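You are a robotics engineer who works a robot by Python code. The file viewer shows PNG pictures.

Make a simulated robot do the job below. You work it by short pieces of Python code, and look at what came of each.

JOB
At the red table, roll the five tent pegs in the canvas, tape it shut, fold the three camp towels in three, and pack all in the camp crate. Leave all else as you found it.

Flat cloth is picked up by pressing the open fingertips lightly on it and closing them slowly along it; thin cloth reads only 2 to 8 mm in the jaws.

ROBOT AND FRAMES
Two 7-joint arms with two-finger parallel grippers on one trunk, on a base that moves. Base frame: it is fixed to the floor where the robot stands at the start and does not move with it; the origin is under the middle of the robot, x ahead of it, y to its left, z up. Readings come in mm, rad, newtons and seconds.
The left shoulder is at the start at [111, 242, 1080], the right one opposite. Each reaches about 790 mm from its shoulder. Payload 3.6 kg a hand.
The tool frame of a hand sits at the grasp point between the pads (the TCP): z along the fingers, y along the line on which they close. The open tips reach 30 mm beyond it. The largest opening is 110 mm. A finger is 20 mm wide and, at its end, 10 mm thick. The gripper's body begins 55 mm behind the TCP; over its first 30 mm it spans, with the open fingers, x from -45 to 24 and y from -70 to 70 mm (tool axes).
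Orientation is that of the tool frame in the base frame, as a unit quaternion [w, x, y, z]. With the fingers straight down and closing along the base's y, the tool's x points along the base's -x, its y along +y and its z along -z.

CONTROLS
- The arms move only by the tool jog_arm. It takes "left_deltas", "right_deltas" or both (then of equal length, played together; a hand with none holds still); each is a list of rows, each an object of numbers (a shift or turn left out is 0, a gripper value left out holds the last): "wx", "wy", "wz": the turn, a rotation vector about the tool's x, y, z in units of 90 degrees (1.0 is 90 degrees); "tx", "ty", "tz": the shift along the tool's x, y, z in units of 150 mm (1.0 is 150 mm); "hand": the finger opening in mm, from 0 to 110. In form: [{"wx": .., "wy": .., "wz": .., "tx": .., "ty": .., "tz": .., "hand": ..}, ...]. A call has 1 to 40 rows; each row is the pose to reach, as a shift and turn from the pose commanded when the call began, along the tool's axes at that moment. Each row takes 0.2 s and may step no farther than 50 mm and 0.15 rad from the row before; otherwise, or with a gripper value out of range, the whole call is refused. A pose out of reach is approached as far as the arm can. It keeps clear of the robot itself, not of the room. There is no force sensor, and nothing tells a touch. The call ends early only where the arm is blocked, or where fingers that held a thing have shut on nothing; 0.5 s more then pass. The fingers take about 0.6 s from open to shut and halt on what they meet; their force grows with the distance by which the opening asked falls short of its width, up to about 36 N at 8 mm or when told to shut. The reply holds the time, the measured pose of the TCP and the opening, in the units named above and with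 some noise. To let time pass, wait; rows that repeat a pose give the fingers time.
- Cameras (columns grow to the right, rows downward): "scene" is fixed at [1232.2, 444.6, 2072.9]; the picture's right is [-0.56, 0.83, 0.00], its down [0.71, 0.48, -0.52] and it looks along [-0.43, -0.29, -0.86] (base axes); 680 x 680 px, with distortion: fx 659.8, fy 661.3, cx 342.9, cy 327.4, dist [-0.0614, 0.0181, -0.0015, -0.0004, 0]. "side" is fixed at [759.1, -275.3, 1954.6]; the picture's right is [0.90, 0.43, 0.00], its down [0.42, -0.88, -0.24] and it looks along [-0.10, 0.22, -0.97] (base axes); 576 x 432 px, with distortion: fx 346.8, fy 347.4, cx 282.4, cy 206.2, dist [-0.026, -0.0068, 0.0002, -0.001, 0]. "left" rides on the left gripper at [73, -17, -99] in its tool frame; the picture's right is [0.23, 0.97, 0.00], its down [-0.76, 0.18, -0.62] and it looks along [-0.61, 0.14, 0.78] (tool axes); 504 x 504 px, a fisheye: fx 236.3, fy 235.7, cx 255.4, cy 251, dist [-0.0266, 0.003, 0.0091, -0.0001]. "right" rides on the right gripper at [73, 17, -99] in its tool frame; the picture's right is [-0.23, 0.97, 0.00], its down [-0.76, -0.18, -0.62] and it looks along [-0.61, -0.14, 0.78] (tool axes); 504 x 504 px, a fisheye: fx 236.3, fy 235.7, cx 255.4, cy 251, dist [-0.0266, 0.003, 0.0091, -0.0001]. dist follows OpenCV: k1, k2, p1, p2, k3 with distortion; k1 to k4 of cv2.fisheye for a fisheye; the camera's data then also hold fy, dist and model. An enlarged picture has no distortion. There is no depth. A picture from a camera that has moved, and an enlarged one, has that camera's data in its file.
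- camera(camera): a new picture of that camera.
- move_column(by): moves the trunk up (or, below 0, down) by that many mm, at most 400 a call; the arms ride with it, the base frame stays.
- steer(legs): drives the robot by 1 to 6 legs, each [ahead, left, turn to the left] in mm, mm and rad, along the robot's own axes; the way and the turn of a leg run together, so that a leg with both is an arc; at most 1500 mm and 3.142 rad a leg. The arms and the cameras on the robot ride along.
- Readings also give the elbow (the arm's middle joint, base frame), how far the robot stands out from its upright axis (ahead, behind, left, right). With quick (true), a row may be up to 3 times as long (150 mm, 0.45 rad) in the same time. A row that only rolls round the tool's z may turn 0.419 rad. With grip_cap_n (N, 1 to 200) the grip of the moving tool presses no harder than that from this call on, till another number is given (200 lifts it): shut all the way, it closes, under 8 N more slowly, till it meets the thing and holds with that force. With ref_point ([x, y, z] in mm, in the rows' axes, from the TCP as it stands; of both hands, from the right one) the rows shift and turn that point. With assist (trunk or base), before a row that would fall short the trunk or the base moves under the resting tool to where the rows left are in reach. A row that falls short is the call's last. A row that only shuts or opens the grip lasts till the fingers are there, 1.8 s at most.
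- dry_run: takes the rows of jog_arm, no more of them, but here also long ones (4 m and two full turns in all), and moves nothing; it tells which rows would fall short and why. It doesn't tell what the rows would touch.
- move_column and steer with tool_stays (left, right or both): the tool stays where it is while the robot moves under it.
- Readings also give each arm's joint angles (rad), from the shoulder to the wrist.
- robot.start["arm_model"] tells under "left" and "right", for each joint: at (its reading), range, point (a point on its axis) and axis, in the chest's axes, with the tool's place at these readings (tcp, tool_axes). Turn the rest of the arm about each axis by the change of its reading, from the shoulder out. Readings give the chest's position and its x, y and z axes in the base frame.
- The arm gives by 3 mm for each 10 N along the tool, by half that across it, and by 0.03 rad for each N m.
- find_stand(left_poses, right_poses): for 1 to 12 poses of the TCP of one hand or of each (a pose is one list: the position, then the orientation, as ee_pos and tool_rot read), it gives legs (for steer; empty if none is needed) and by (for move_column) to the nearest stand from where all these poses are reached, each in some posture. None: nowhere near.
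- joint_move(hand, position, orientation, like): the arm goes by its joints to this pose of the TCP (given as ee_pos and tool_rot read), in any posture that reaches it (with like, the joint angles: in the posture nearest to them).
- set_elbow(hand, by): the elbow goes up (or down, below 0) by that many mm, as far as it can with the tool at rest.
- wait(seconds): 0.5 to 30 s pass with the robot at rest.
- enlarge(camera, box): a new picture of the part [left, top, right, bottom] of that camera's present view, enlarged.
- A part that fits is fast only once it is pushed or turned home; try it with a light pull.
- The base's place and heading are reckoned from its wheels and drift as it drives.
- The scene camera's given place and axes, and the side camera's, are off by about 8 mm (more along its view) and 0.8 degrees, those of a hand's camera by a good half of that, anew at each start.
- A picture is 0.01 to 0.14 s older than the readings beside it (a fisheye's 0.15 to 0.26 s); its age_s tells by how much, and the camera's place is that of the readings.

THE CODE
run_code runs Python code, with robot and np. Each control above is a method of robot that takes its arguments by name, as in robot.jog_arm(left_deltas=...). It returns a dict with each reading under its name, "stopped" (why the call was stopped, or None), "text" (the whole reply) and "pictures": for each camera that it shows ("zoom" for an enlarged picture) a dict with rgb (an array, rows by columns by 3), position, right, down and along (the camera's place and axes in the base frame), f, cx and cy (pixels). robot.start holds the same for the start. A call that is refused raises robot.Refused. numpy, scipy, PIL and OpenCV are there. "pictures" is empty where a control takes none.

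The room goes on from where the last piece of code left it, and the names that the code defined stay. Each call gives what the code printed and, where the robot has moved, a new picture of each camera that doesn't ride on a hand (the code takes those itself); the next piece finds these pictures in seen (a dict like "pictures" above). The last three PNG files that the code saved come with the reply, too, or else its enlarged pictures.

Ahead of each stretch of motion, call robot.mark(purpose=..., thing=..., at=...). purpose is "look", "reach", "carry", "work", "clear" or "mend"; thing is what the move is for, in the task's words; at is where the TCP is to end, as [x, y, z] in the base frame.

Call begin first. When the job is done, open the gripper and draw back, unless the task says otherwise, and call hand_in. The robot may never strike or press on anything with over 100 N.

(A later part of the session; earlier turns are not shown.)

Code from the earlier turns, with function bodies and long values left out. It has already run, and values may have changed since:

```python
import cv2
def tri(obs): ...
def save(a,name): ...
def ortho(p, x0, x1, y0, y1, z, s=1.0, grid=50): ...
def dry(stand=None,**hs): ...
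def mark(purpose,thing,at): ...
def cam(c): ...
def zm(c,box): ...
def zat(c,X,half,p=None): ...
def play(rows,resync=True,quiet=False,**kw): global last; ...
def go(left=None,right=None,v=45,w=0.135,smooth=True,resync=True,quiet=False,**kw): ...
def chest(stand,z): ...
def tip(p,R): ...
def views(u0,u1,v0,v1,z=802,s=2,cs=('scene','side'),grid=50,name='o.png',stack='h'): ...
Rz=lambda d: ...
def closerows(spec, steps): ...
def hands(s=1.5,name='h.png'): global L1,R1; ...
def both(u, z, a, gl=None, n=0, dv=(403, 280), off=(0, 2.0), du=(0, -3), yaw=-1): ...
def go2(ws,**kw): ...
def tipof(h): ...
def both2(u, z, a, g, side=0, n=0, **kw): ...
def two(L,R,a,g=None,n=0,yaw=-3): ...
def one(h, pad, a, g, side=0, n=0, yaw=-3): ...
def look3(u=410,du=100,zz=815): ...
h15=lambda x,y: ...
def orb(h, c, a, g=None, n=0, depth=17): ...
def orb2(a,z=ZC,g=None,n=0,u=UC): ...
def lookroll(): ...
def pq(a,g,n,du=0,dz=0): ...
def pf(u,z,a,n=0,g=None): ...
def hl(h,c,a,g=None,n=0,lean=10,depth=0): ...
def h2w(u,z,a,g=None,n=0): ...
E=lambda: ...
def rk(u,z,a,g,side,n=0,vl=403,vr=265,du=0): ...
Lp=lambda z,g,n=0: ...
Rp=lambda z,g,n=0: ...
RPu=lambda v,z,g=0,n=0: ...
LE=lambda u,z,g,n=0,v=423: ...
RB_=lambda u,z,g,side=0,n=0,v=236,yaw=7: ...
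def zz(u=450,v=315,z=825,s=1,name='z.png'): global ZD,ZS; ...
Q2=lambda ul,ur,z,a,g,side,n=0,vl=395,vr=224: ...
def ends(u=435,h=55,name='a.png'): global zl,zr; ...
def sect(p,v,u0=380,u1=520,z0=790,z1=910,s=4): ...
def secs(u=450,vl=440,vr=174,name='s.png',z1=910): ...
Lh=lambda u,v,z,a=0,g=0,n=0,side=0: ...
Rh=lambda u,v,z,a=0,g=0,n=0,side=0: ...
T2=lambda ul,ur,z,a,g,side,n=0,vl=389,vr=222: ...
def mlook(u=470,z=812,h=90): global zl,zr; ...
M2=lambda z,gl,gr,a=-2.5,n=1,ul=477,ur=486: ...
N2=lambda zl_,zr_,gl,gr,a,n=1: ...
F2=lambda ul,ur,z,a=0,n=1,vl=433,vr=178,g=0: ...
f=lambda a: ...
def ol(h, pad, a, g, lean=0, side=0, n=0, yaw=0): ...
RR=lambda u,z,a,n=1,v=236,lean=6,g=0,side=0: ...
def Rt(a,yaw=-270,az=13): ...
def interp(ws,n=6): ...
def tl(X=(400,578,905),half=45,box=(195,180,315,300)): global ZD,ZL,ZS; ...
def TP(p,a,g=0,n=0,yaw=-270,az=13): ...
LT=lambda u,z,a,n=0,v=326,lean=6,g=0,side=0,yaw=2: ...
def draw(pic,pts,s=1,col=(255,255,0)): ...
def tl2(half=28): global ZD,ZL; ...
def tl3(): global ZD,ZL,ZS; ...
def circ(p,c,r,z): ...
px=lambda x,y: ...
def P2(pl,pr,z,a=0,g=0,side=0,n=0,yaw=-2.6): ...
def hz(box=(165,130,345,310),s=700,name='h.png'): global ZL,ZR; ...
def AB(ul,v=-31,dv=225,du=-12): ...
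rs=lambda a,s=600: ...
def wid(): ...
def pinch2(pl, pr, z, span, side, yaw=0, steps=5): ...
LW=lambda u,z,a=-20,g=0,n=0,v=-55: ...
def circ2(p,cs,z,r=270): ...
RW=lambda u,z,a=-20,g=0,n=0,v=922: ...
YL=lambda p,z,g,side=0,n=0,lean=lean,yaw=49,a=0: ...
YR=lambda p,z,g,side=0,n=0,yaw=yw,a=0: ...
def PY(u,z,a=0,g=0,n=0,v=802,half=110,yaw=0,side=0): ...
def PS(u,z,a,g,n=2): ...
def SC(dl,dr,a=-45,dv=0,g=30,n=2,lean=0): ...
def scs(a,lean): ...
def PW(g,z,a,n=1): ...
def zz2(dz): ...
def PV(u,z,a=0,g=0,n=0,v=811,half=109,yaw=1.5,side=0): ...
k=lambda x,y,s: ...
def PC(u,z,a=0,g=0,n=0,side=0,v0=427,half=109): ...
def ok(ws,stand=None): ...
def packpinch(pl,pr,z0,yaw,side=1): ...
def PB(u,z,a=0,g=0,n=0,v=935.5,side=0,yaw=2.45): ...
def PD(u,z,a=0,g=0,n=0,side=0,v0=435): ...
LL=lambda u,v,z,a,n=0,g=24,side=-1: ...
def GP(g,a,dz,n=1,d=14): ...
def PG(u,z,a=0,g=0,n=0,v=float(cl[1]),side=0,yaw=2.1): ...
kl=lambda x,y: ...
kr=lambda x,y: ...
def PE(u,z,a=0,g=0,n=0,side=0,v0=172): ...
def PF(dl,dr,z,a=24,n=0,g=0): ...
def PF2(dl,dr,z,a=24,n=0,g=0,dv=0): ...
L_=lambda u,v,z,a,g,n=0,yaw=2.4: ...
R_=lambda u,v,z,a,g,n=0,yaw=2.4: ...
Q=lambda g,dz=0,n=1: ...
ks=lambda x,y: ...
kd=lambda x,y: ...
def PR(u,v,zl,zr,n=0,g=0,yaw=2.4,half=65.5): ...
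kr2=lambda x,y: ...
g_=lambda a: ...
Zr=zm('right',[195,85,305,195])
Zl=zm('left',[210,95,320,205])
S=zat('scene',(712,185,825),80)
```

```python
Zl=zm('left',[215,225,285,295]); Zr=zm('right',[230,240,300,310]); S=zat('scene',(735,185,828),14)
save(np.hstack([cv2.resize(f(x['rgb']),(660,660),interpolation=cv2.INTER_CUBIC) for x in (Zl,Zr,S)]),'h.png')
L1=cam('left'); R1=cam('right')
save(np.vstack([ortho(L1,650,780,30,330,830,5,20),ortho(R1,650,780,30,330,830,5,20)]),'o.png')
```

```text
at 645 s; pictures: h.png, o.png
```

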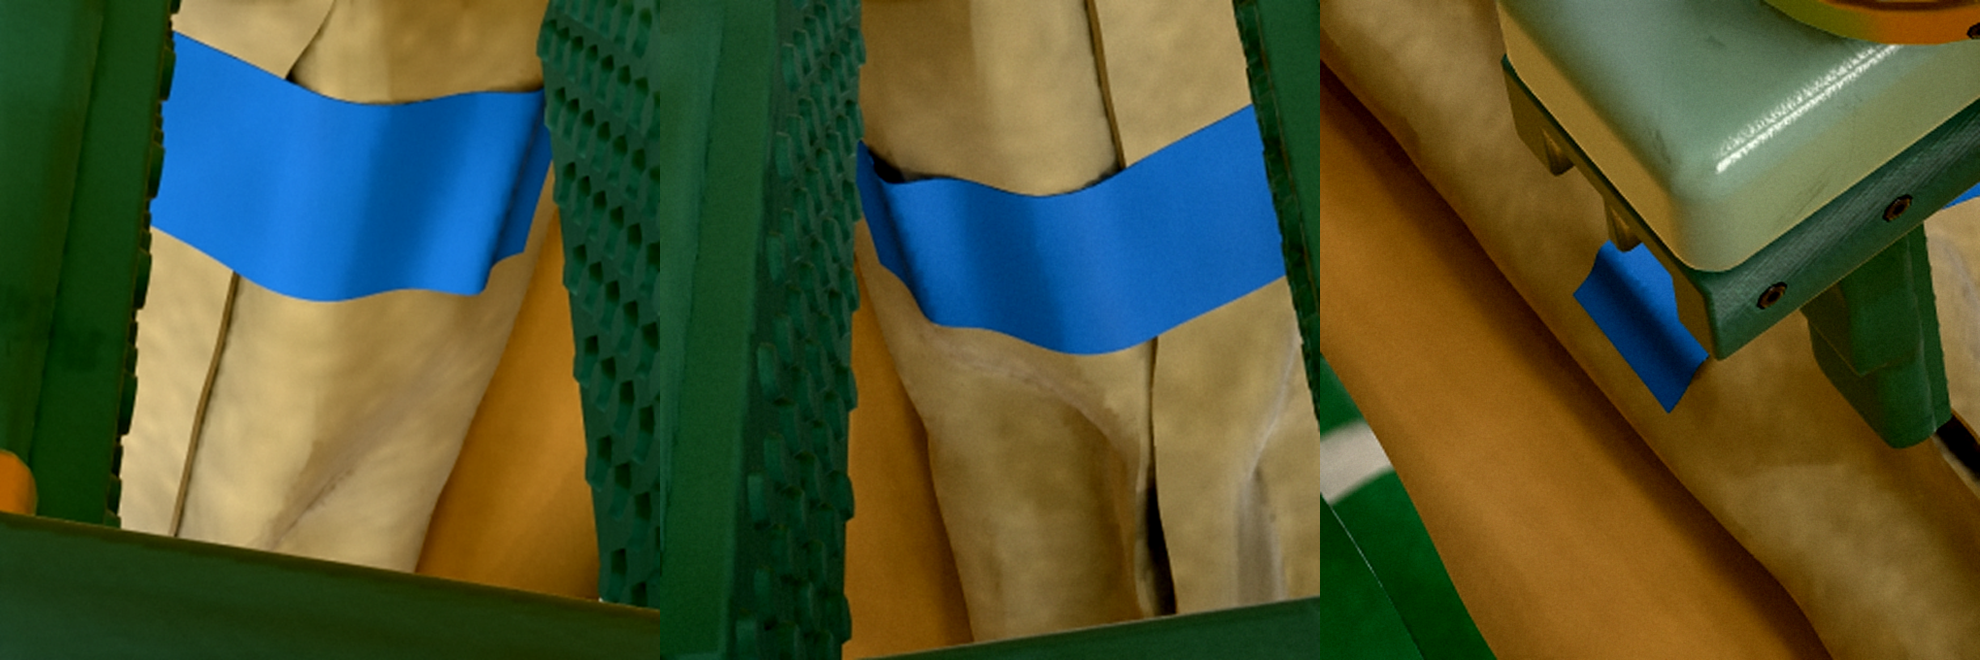

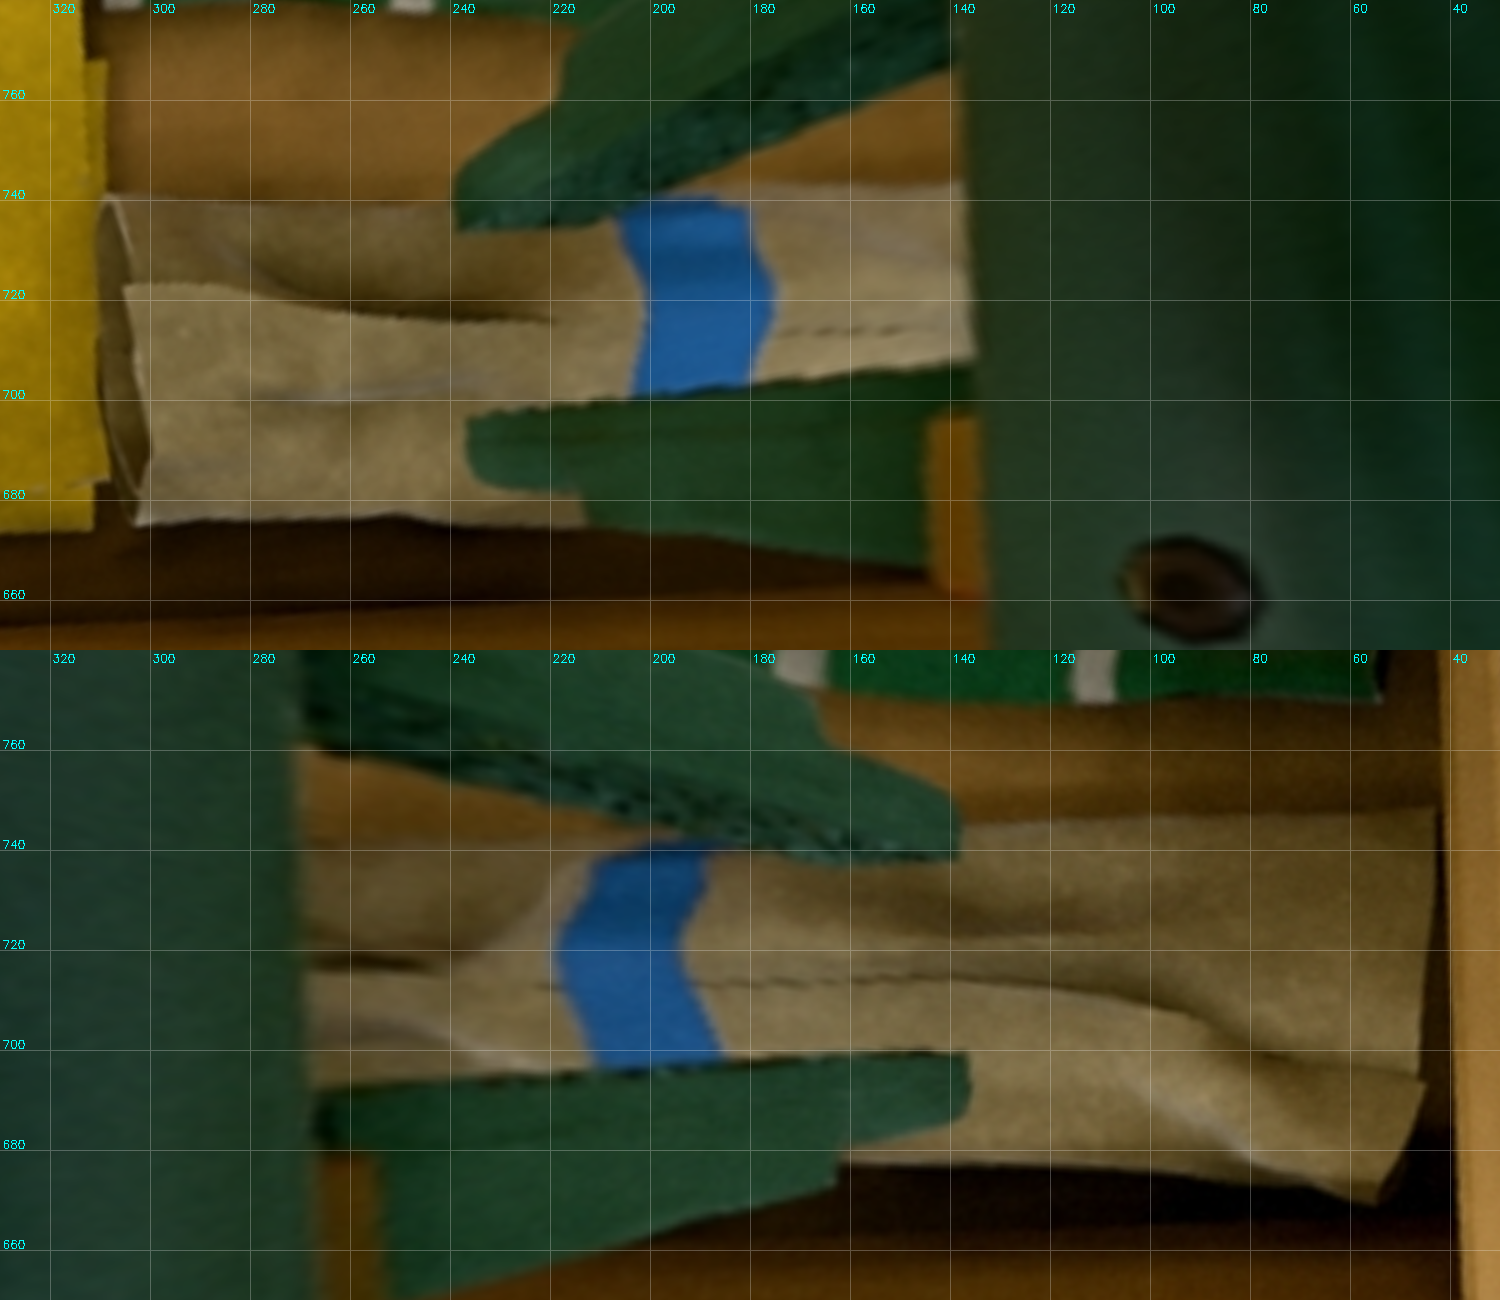

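```python
k6=lambda x,y:k(x,y,660)
print('wrinkle lo-v',tri([(Zl,k6(484,293)),(Zr,k6(897-660,183))]))
print('wrinkle hi-v',tri([(Zl,k6(535,92)),(Zr,k6(935-660,324))]))
print('seam lo-v',tri([(Zl,k6(235,272)),(Zr,k6(1126-660,168))]))
print('seam hi-v',tri([(Zl,k6(290,79)),(Zr,k6(1156-660,338))]))
print('peak',tri([(Zl,k6(325,301)),(Zr,k6(1040-660,196))]))
ksz=lambda x,y:(np.array([x-1320,y])+0.5)*S['rgb'].shape[0]/660-0.5
print('end lo-v',tri([(Zl,k6(524,252)),(S,ksz(1574,294))]))
```

```text
wrinkle lo-v (array([737.2, 185.2, 835.9]), [0.9, 0.9])
wrinkle hi-v (array([736.3, 208.6, 833.5]), [0.1, 0.1])
seam lo-v (array([712.2, 184.1, 839.8]), [0.3, 0.3])
seam hi-v (array([711.9, 208.5, 840.5]), [0.2, 0.2])
peak (array([721.4, 184.5, 841.8]), [0.3, 0.3])
end lo-v (array([742.6, 176.4, 824.8]), [5.6, 5.6])
at 645 s; pictures: none, as the robot has not moved
```

```python
wl=[L_(705,262,930,0,45,1.6),L_(620,330,975,0,70,2.5),L_(540,380,985,0,80,2.3)]
wr=[R_(708,105,930,0,45,1.6),R_(625,10,975,0,70,2.5),R_(545,-90,985,0,80,2.3)]
assert dry(left=wl,right=wr)['text'].startswith('every')
mark('clear','camp crate',(542,145,1015))
go(left=wl,right=wr,resync=False)
views(620,1000,0,610,z=818,s=3,grid=50,cs=('scene',),name='o.png')
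views(620,1000,0,610,z=818,s=3,grid=50,cs=('side',),name='o2.png')
S=zat('scene',(712,180,828),75); D=zat('side',(712,180,828),46)
save(np.hstack([cv2.resize(f(S['rgb']),(850,850),interpolation=cv2.INTER_CUBIC),cv2.resize(f(D['rgb']),(1120,850),interpolation=cv2.INTER_CUBIC)]),'e.png')
```

```text
left t=646.9 [ 539.6  380.3 1014.7] err [-0.4  0.3 -0.3] z [0.0, 0.0, -1.0] x [-0.05, 1.0, 0.0] w 80.2 q [2.17, 0.93, -1.49, 2.0, 2.7, -2.25, 0.36]
right t=646.9 [ 545.1  -89.1 1017.5] err [ 0.1  0.9 -1. ] z [0.01, 0.0, -1.0] x [0.04, -1.0, -0.0] w 80.2 q [2.29, 0.94, -1.6, 2.04, 2.69, -2.15, 0.3]
at 647 s; pictures: scene, side, o.png, o2.png, e.png
```

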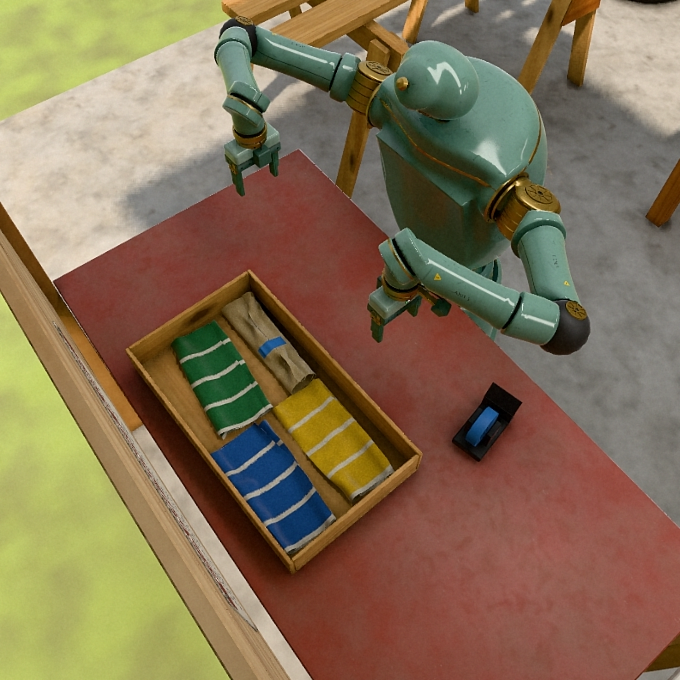

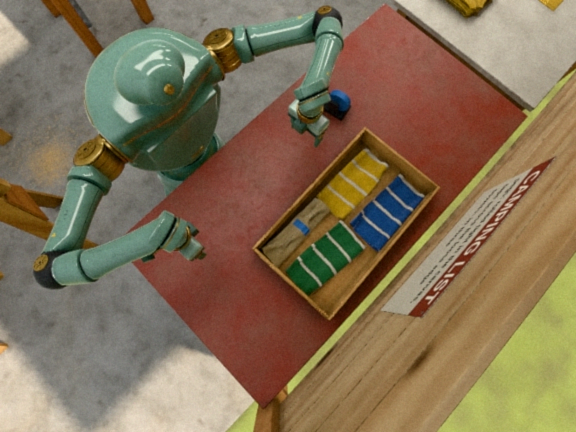

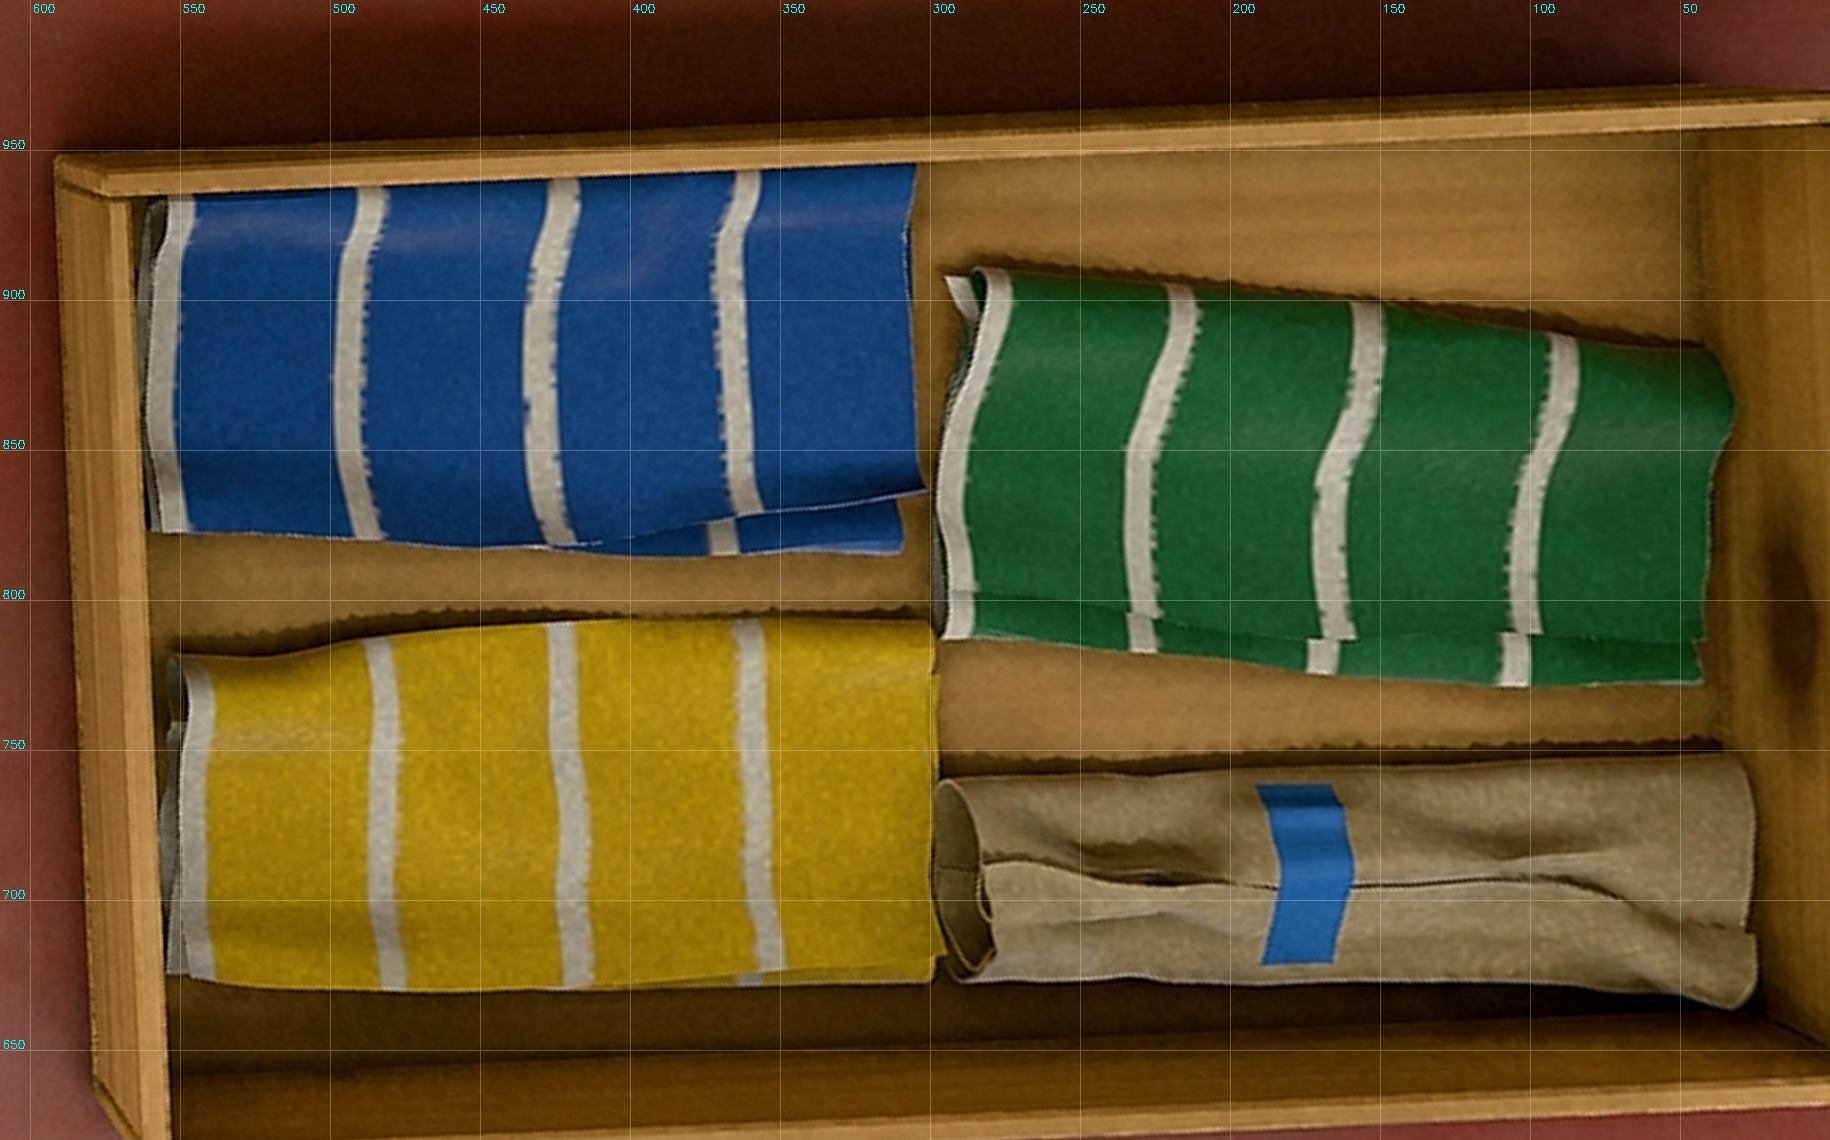

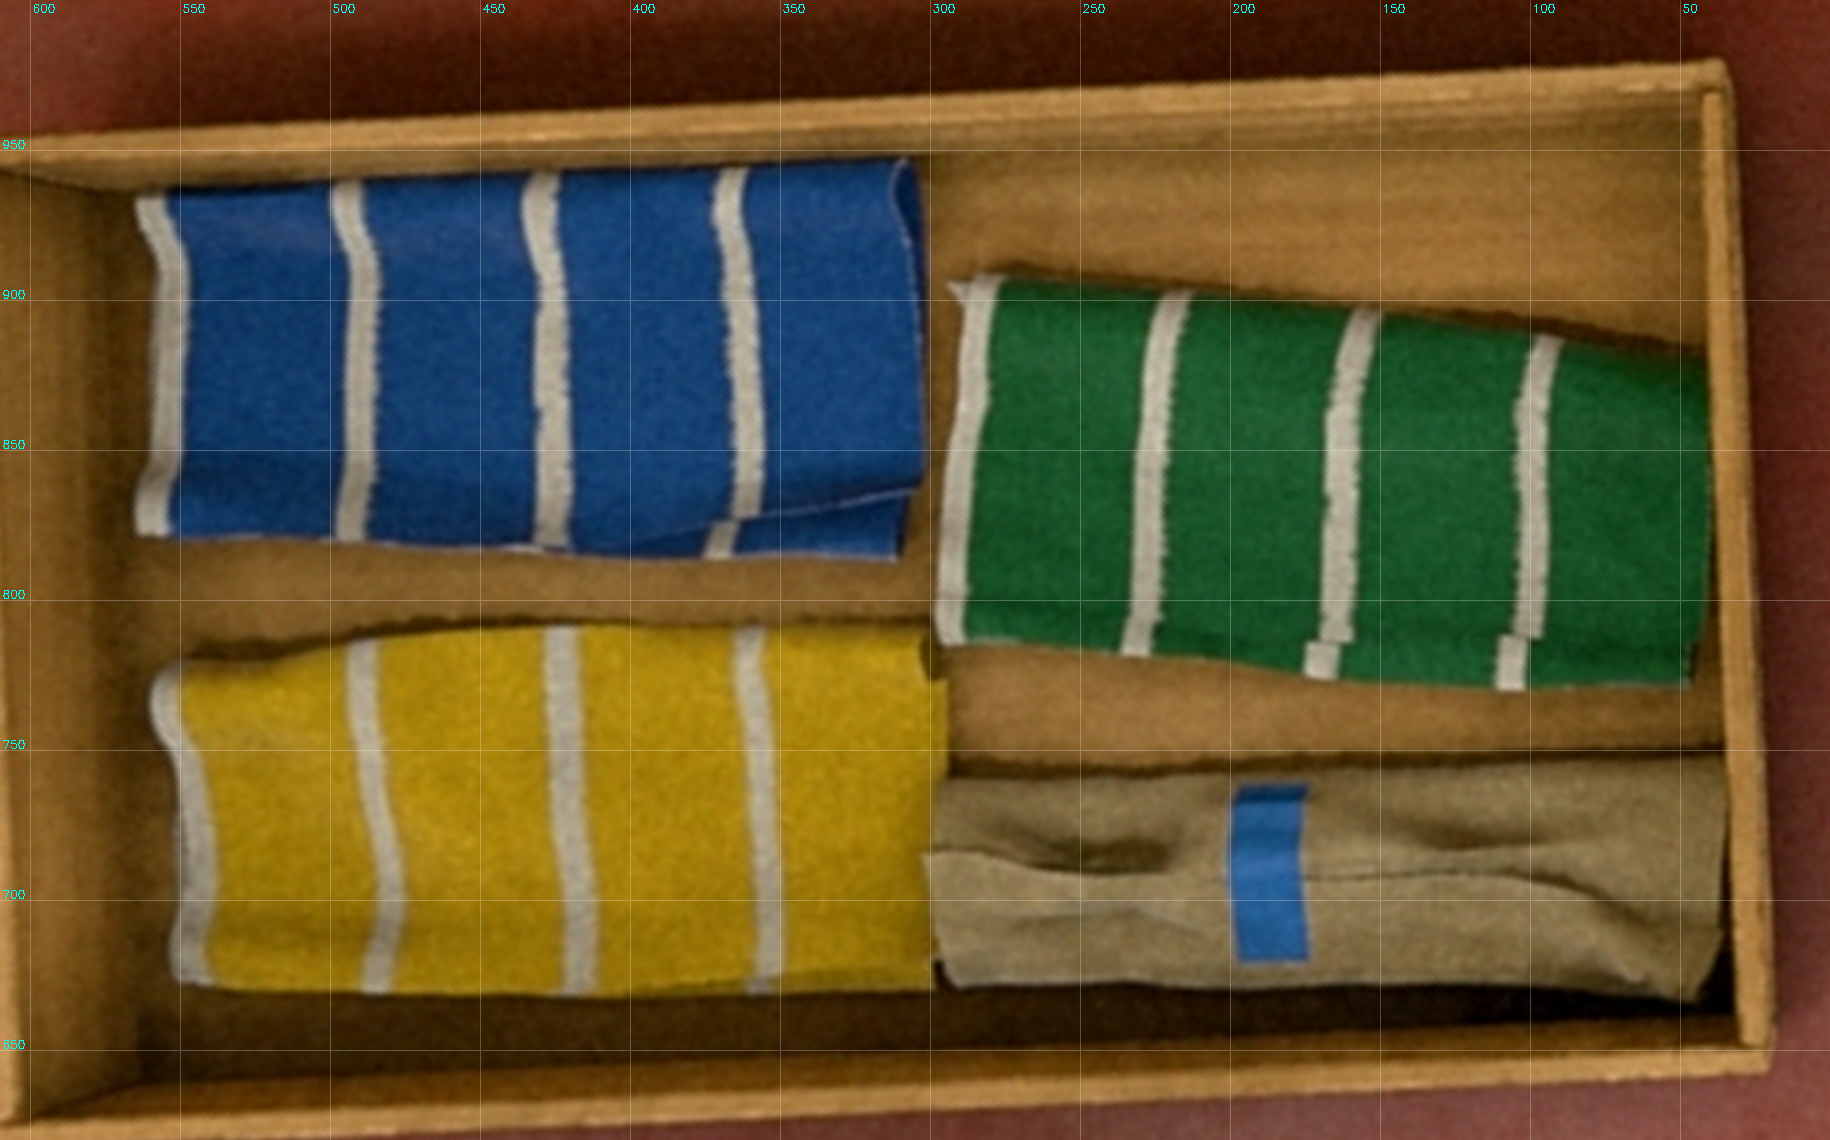

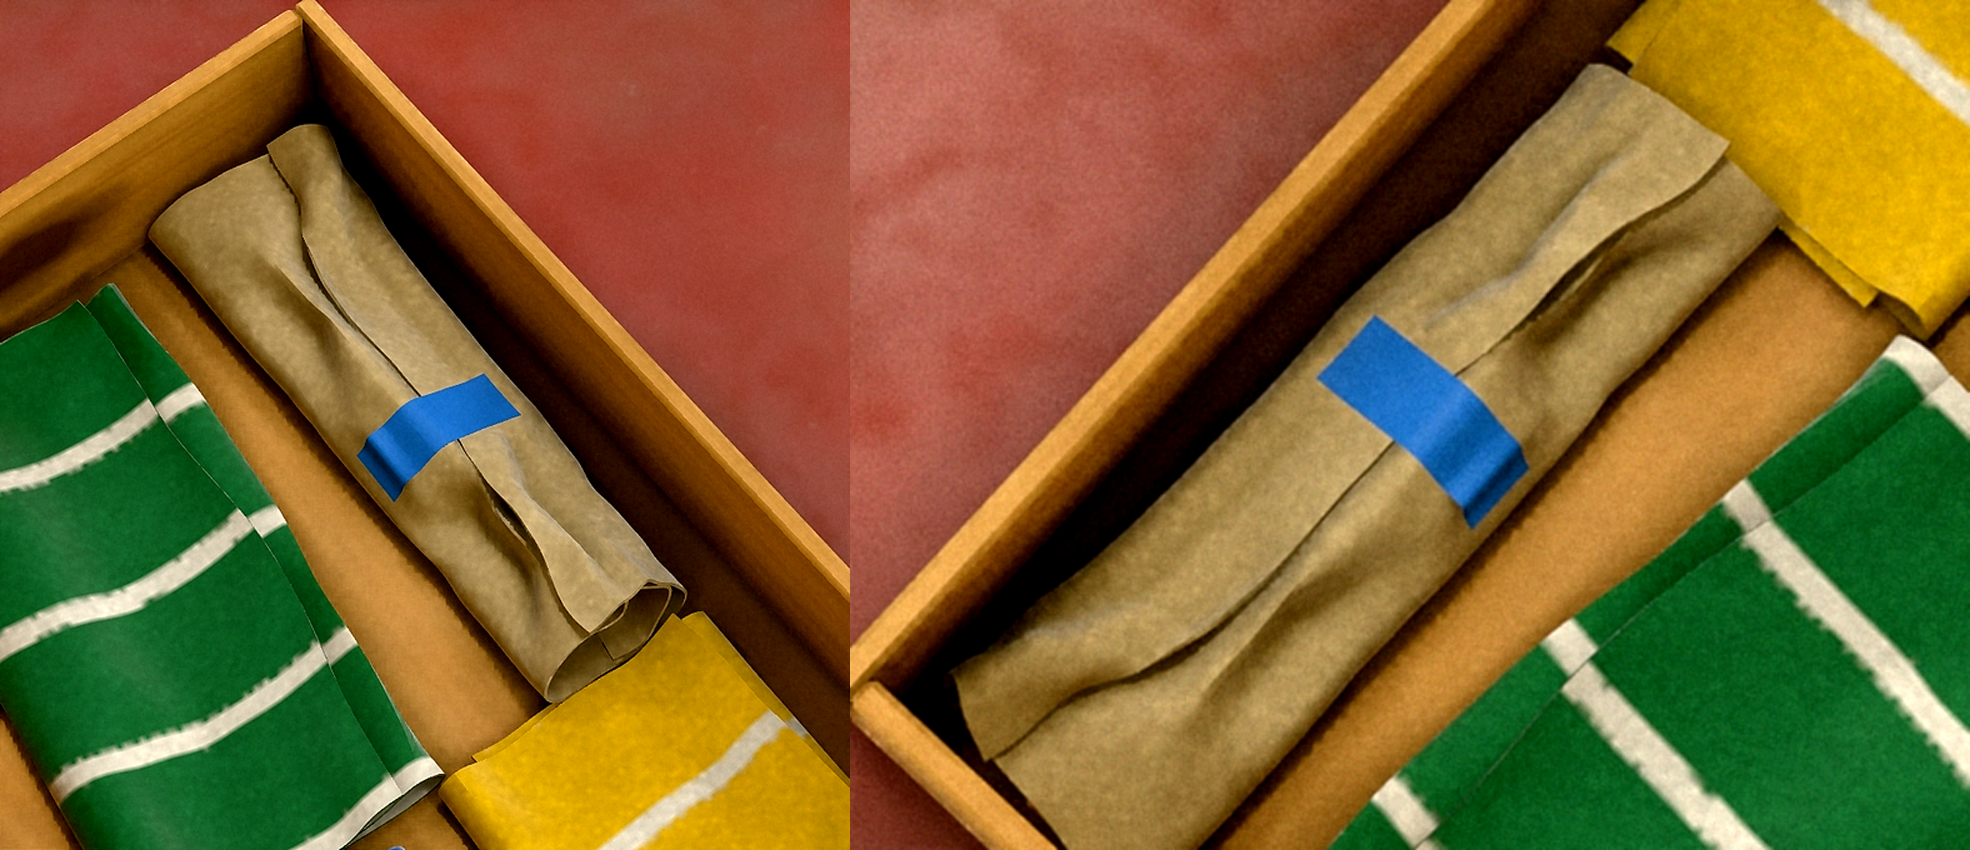

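```python
a0=cam('scene')['rgb'].copy()
robot.wait(seconds=4)
a1=cam('scene')['rgb']; b1=cam('side')['rgb']
s0=robot.start['pictures']['scene']['rgb']; d0=robot.start['pictures']['side']['rgb']
save(cv2.resize(np.hstack([s0,a1]),None,fx=1.4,fy=1.4,interpolation=cv2.INTER_CUBIC),'c.png')
save(cv2.resize(np.hstack([d0,b1]),None,fx=1.65,fy=1.65,interpolation=cv2.INTER_CUBIC),'d.png')
S=zat('scene',(712,180,828),75); save(np.hstack([cv2.resize(f(S['rgb']),(800,800),interpolation=cv2.INTER_CUBIC),cv2.resize(cam('left')['rgb'],(600,800)),cv2.resize(cam('right')['rgb'],(600,800))]),'e.png')
```

```text
at 651 s; pictures: scene, side, c.png, d.png, e.png
```

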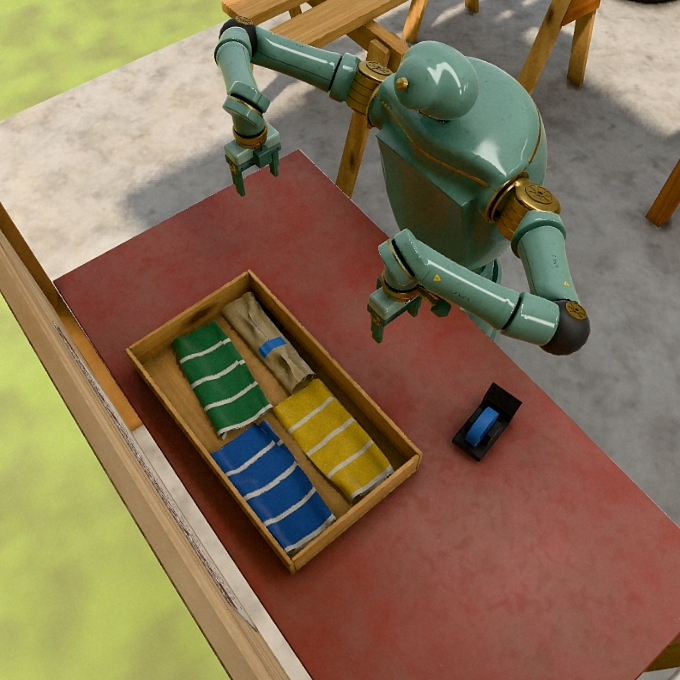

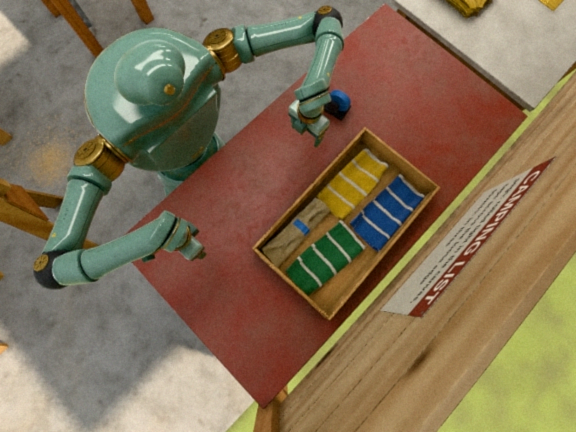

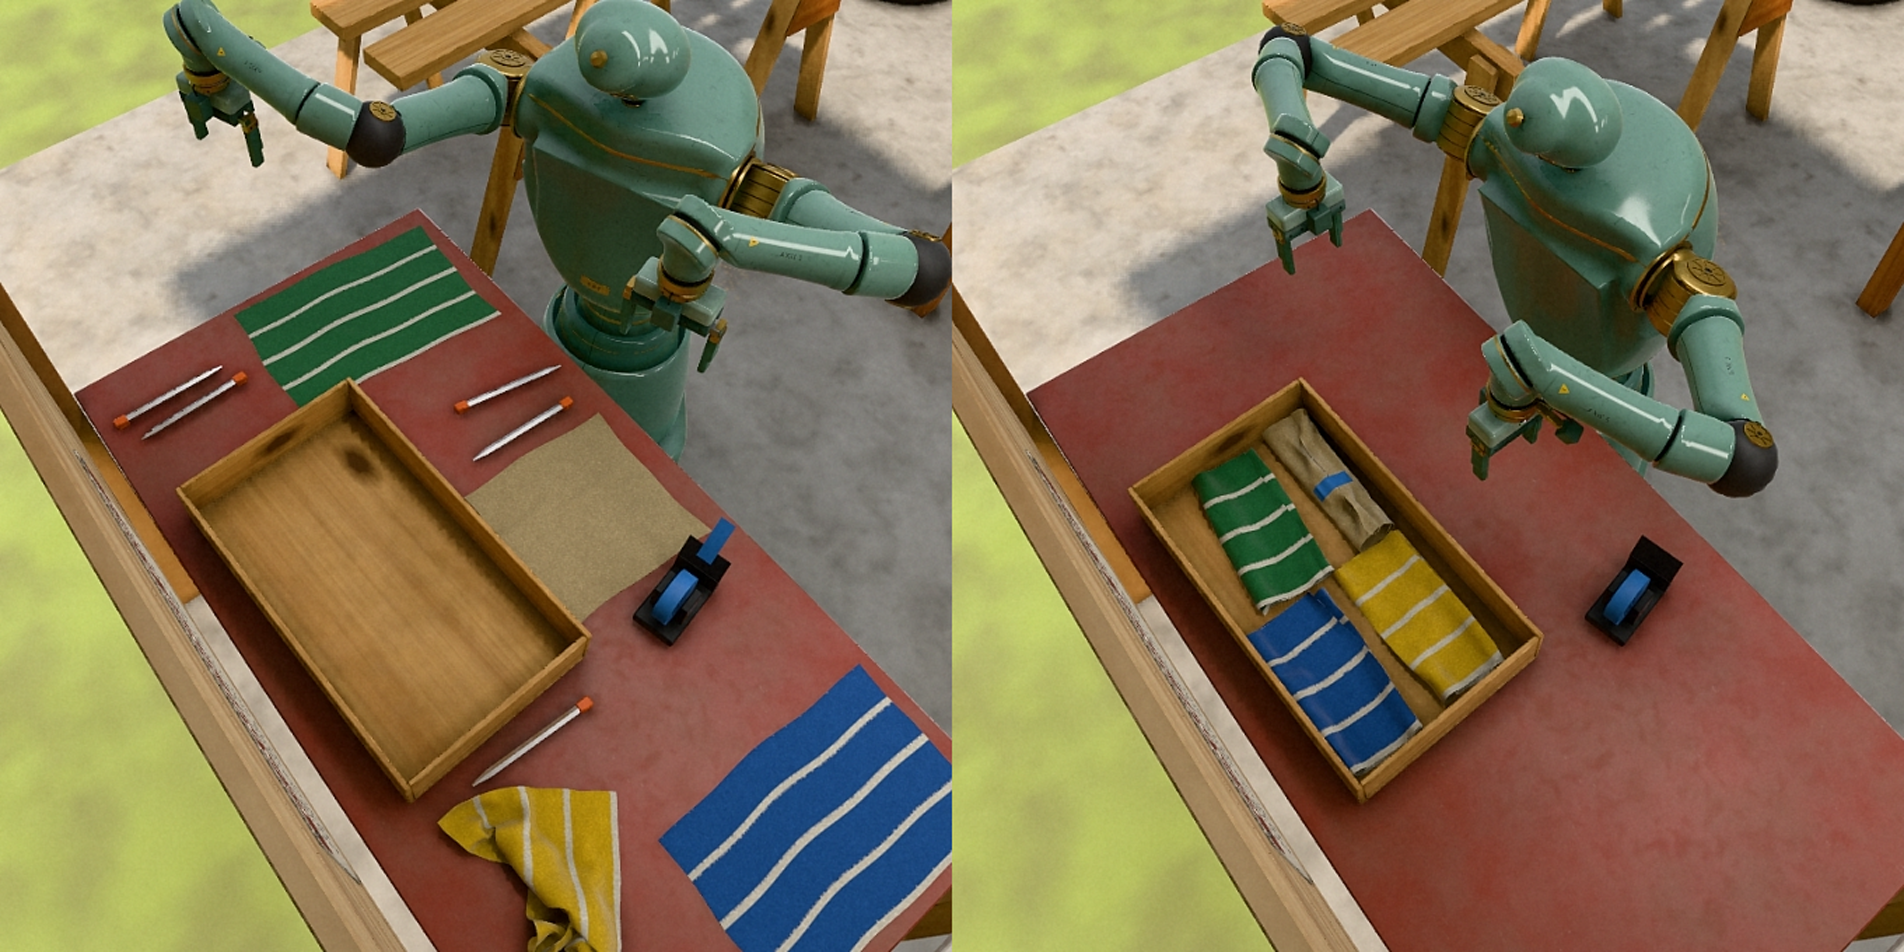

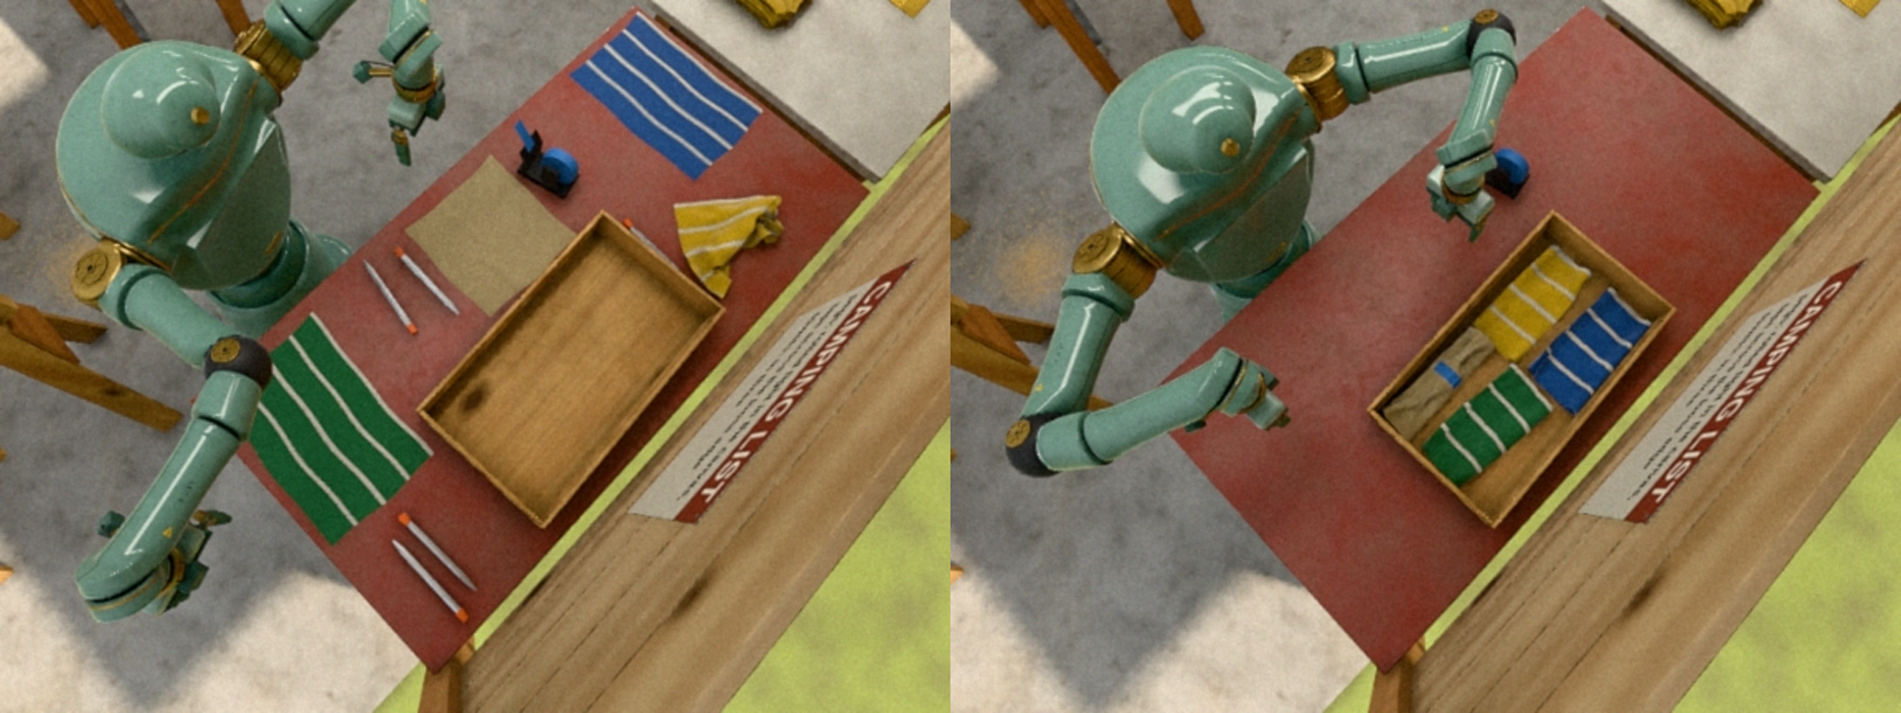

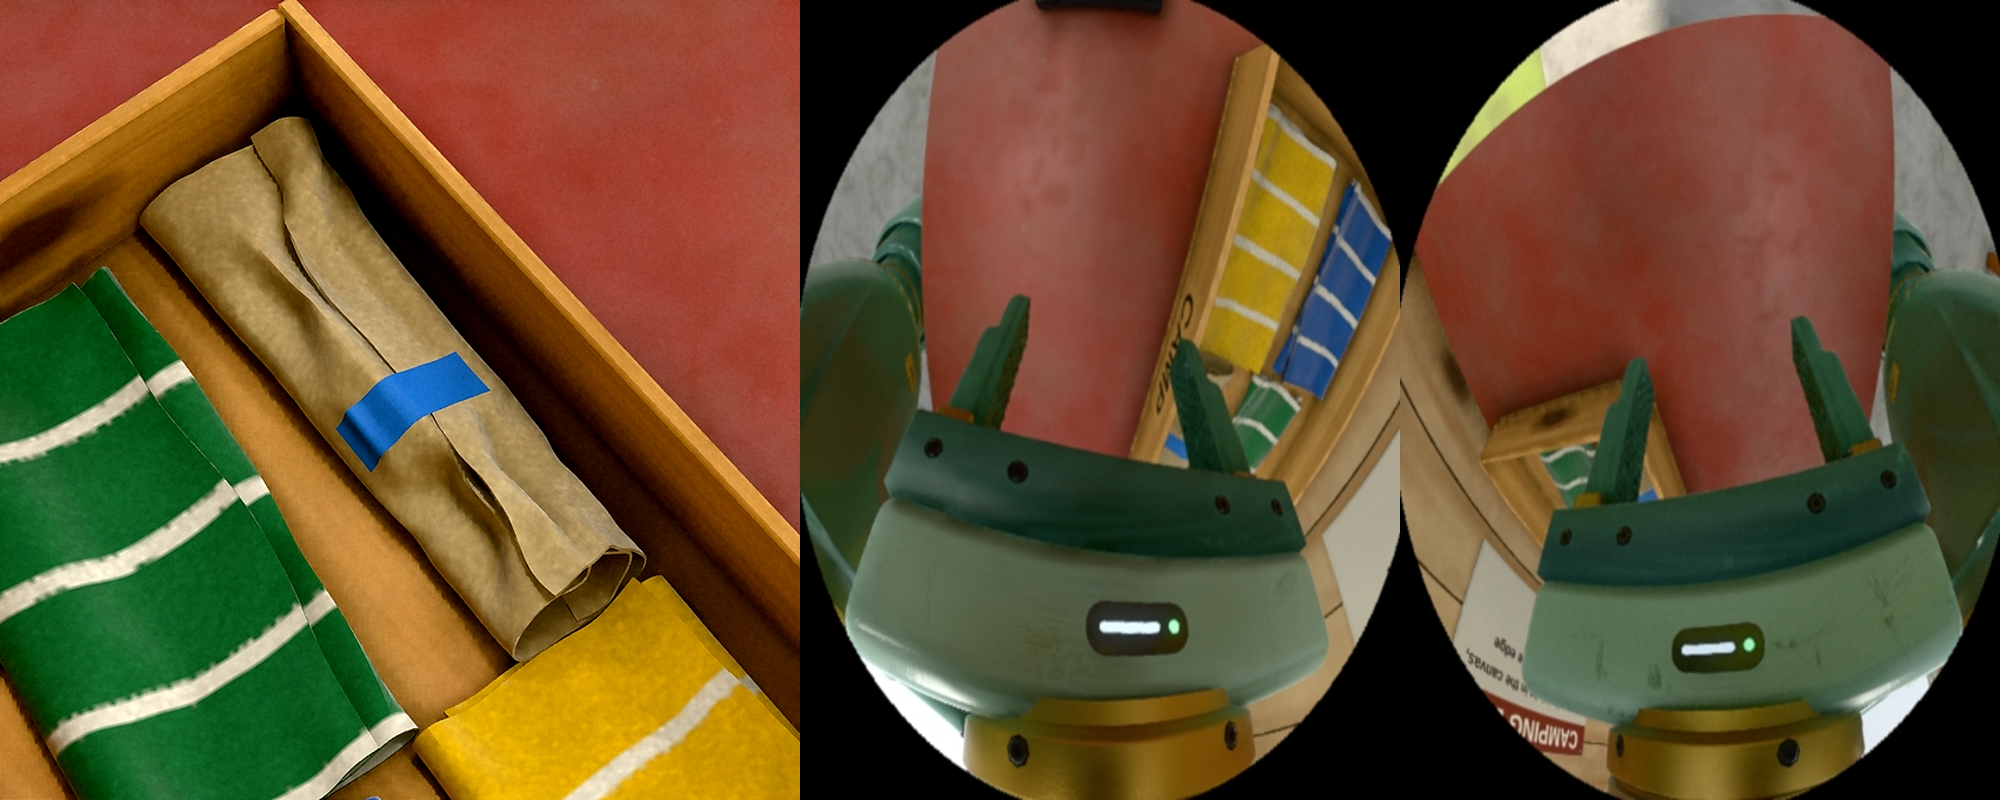

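Request:
hand_in()

```text
Handed in.
```

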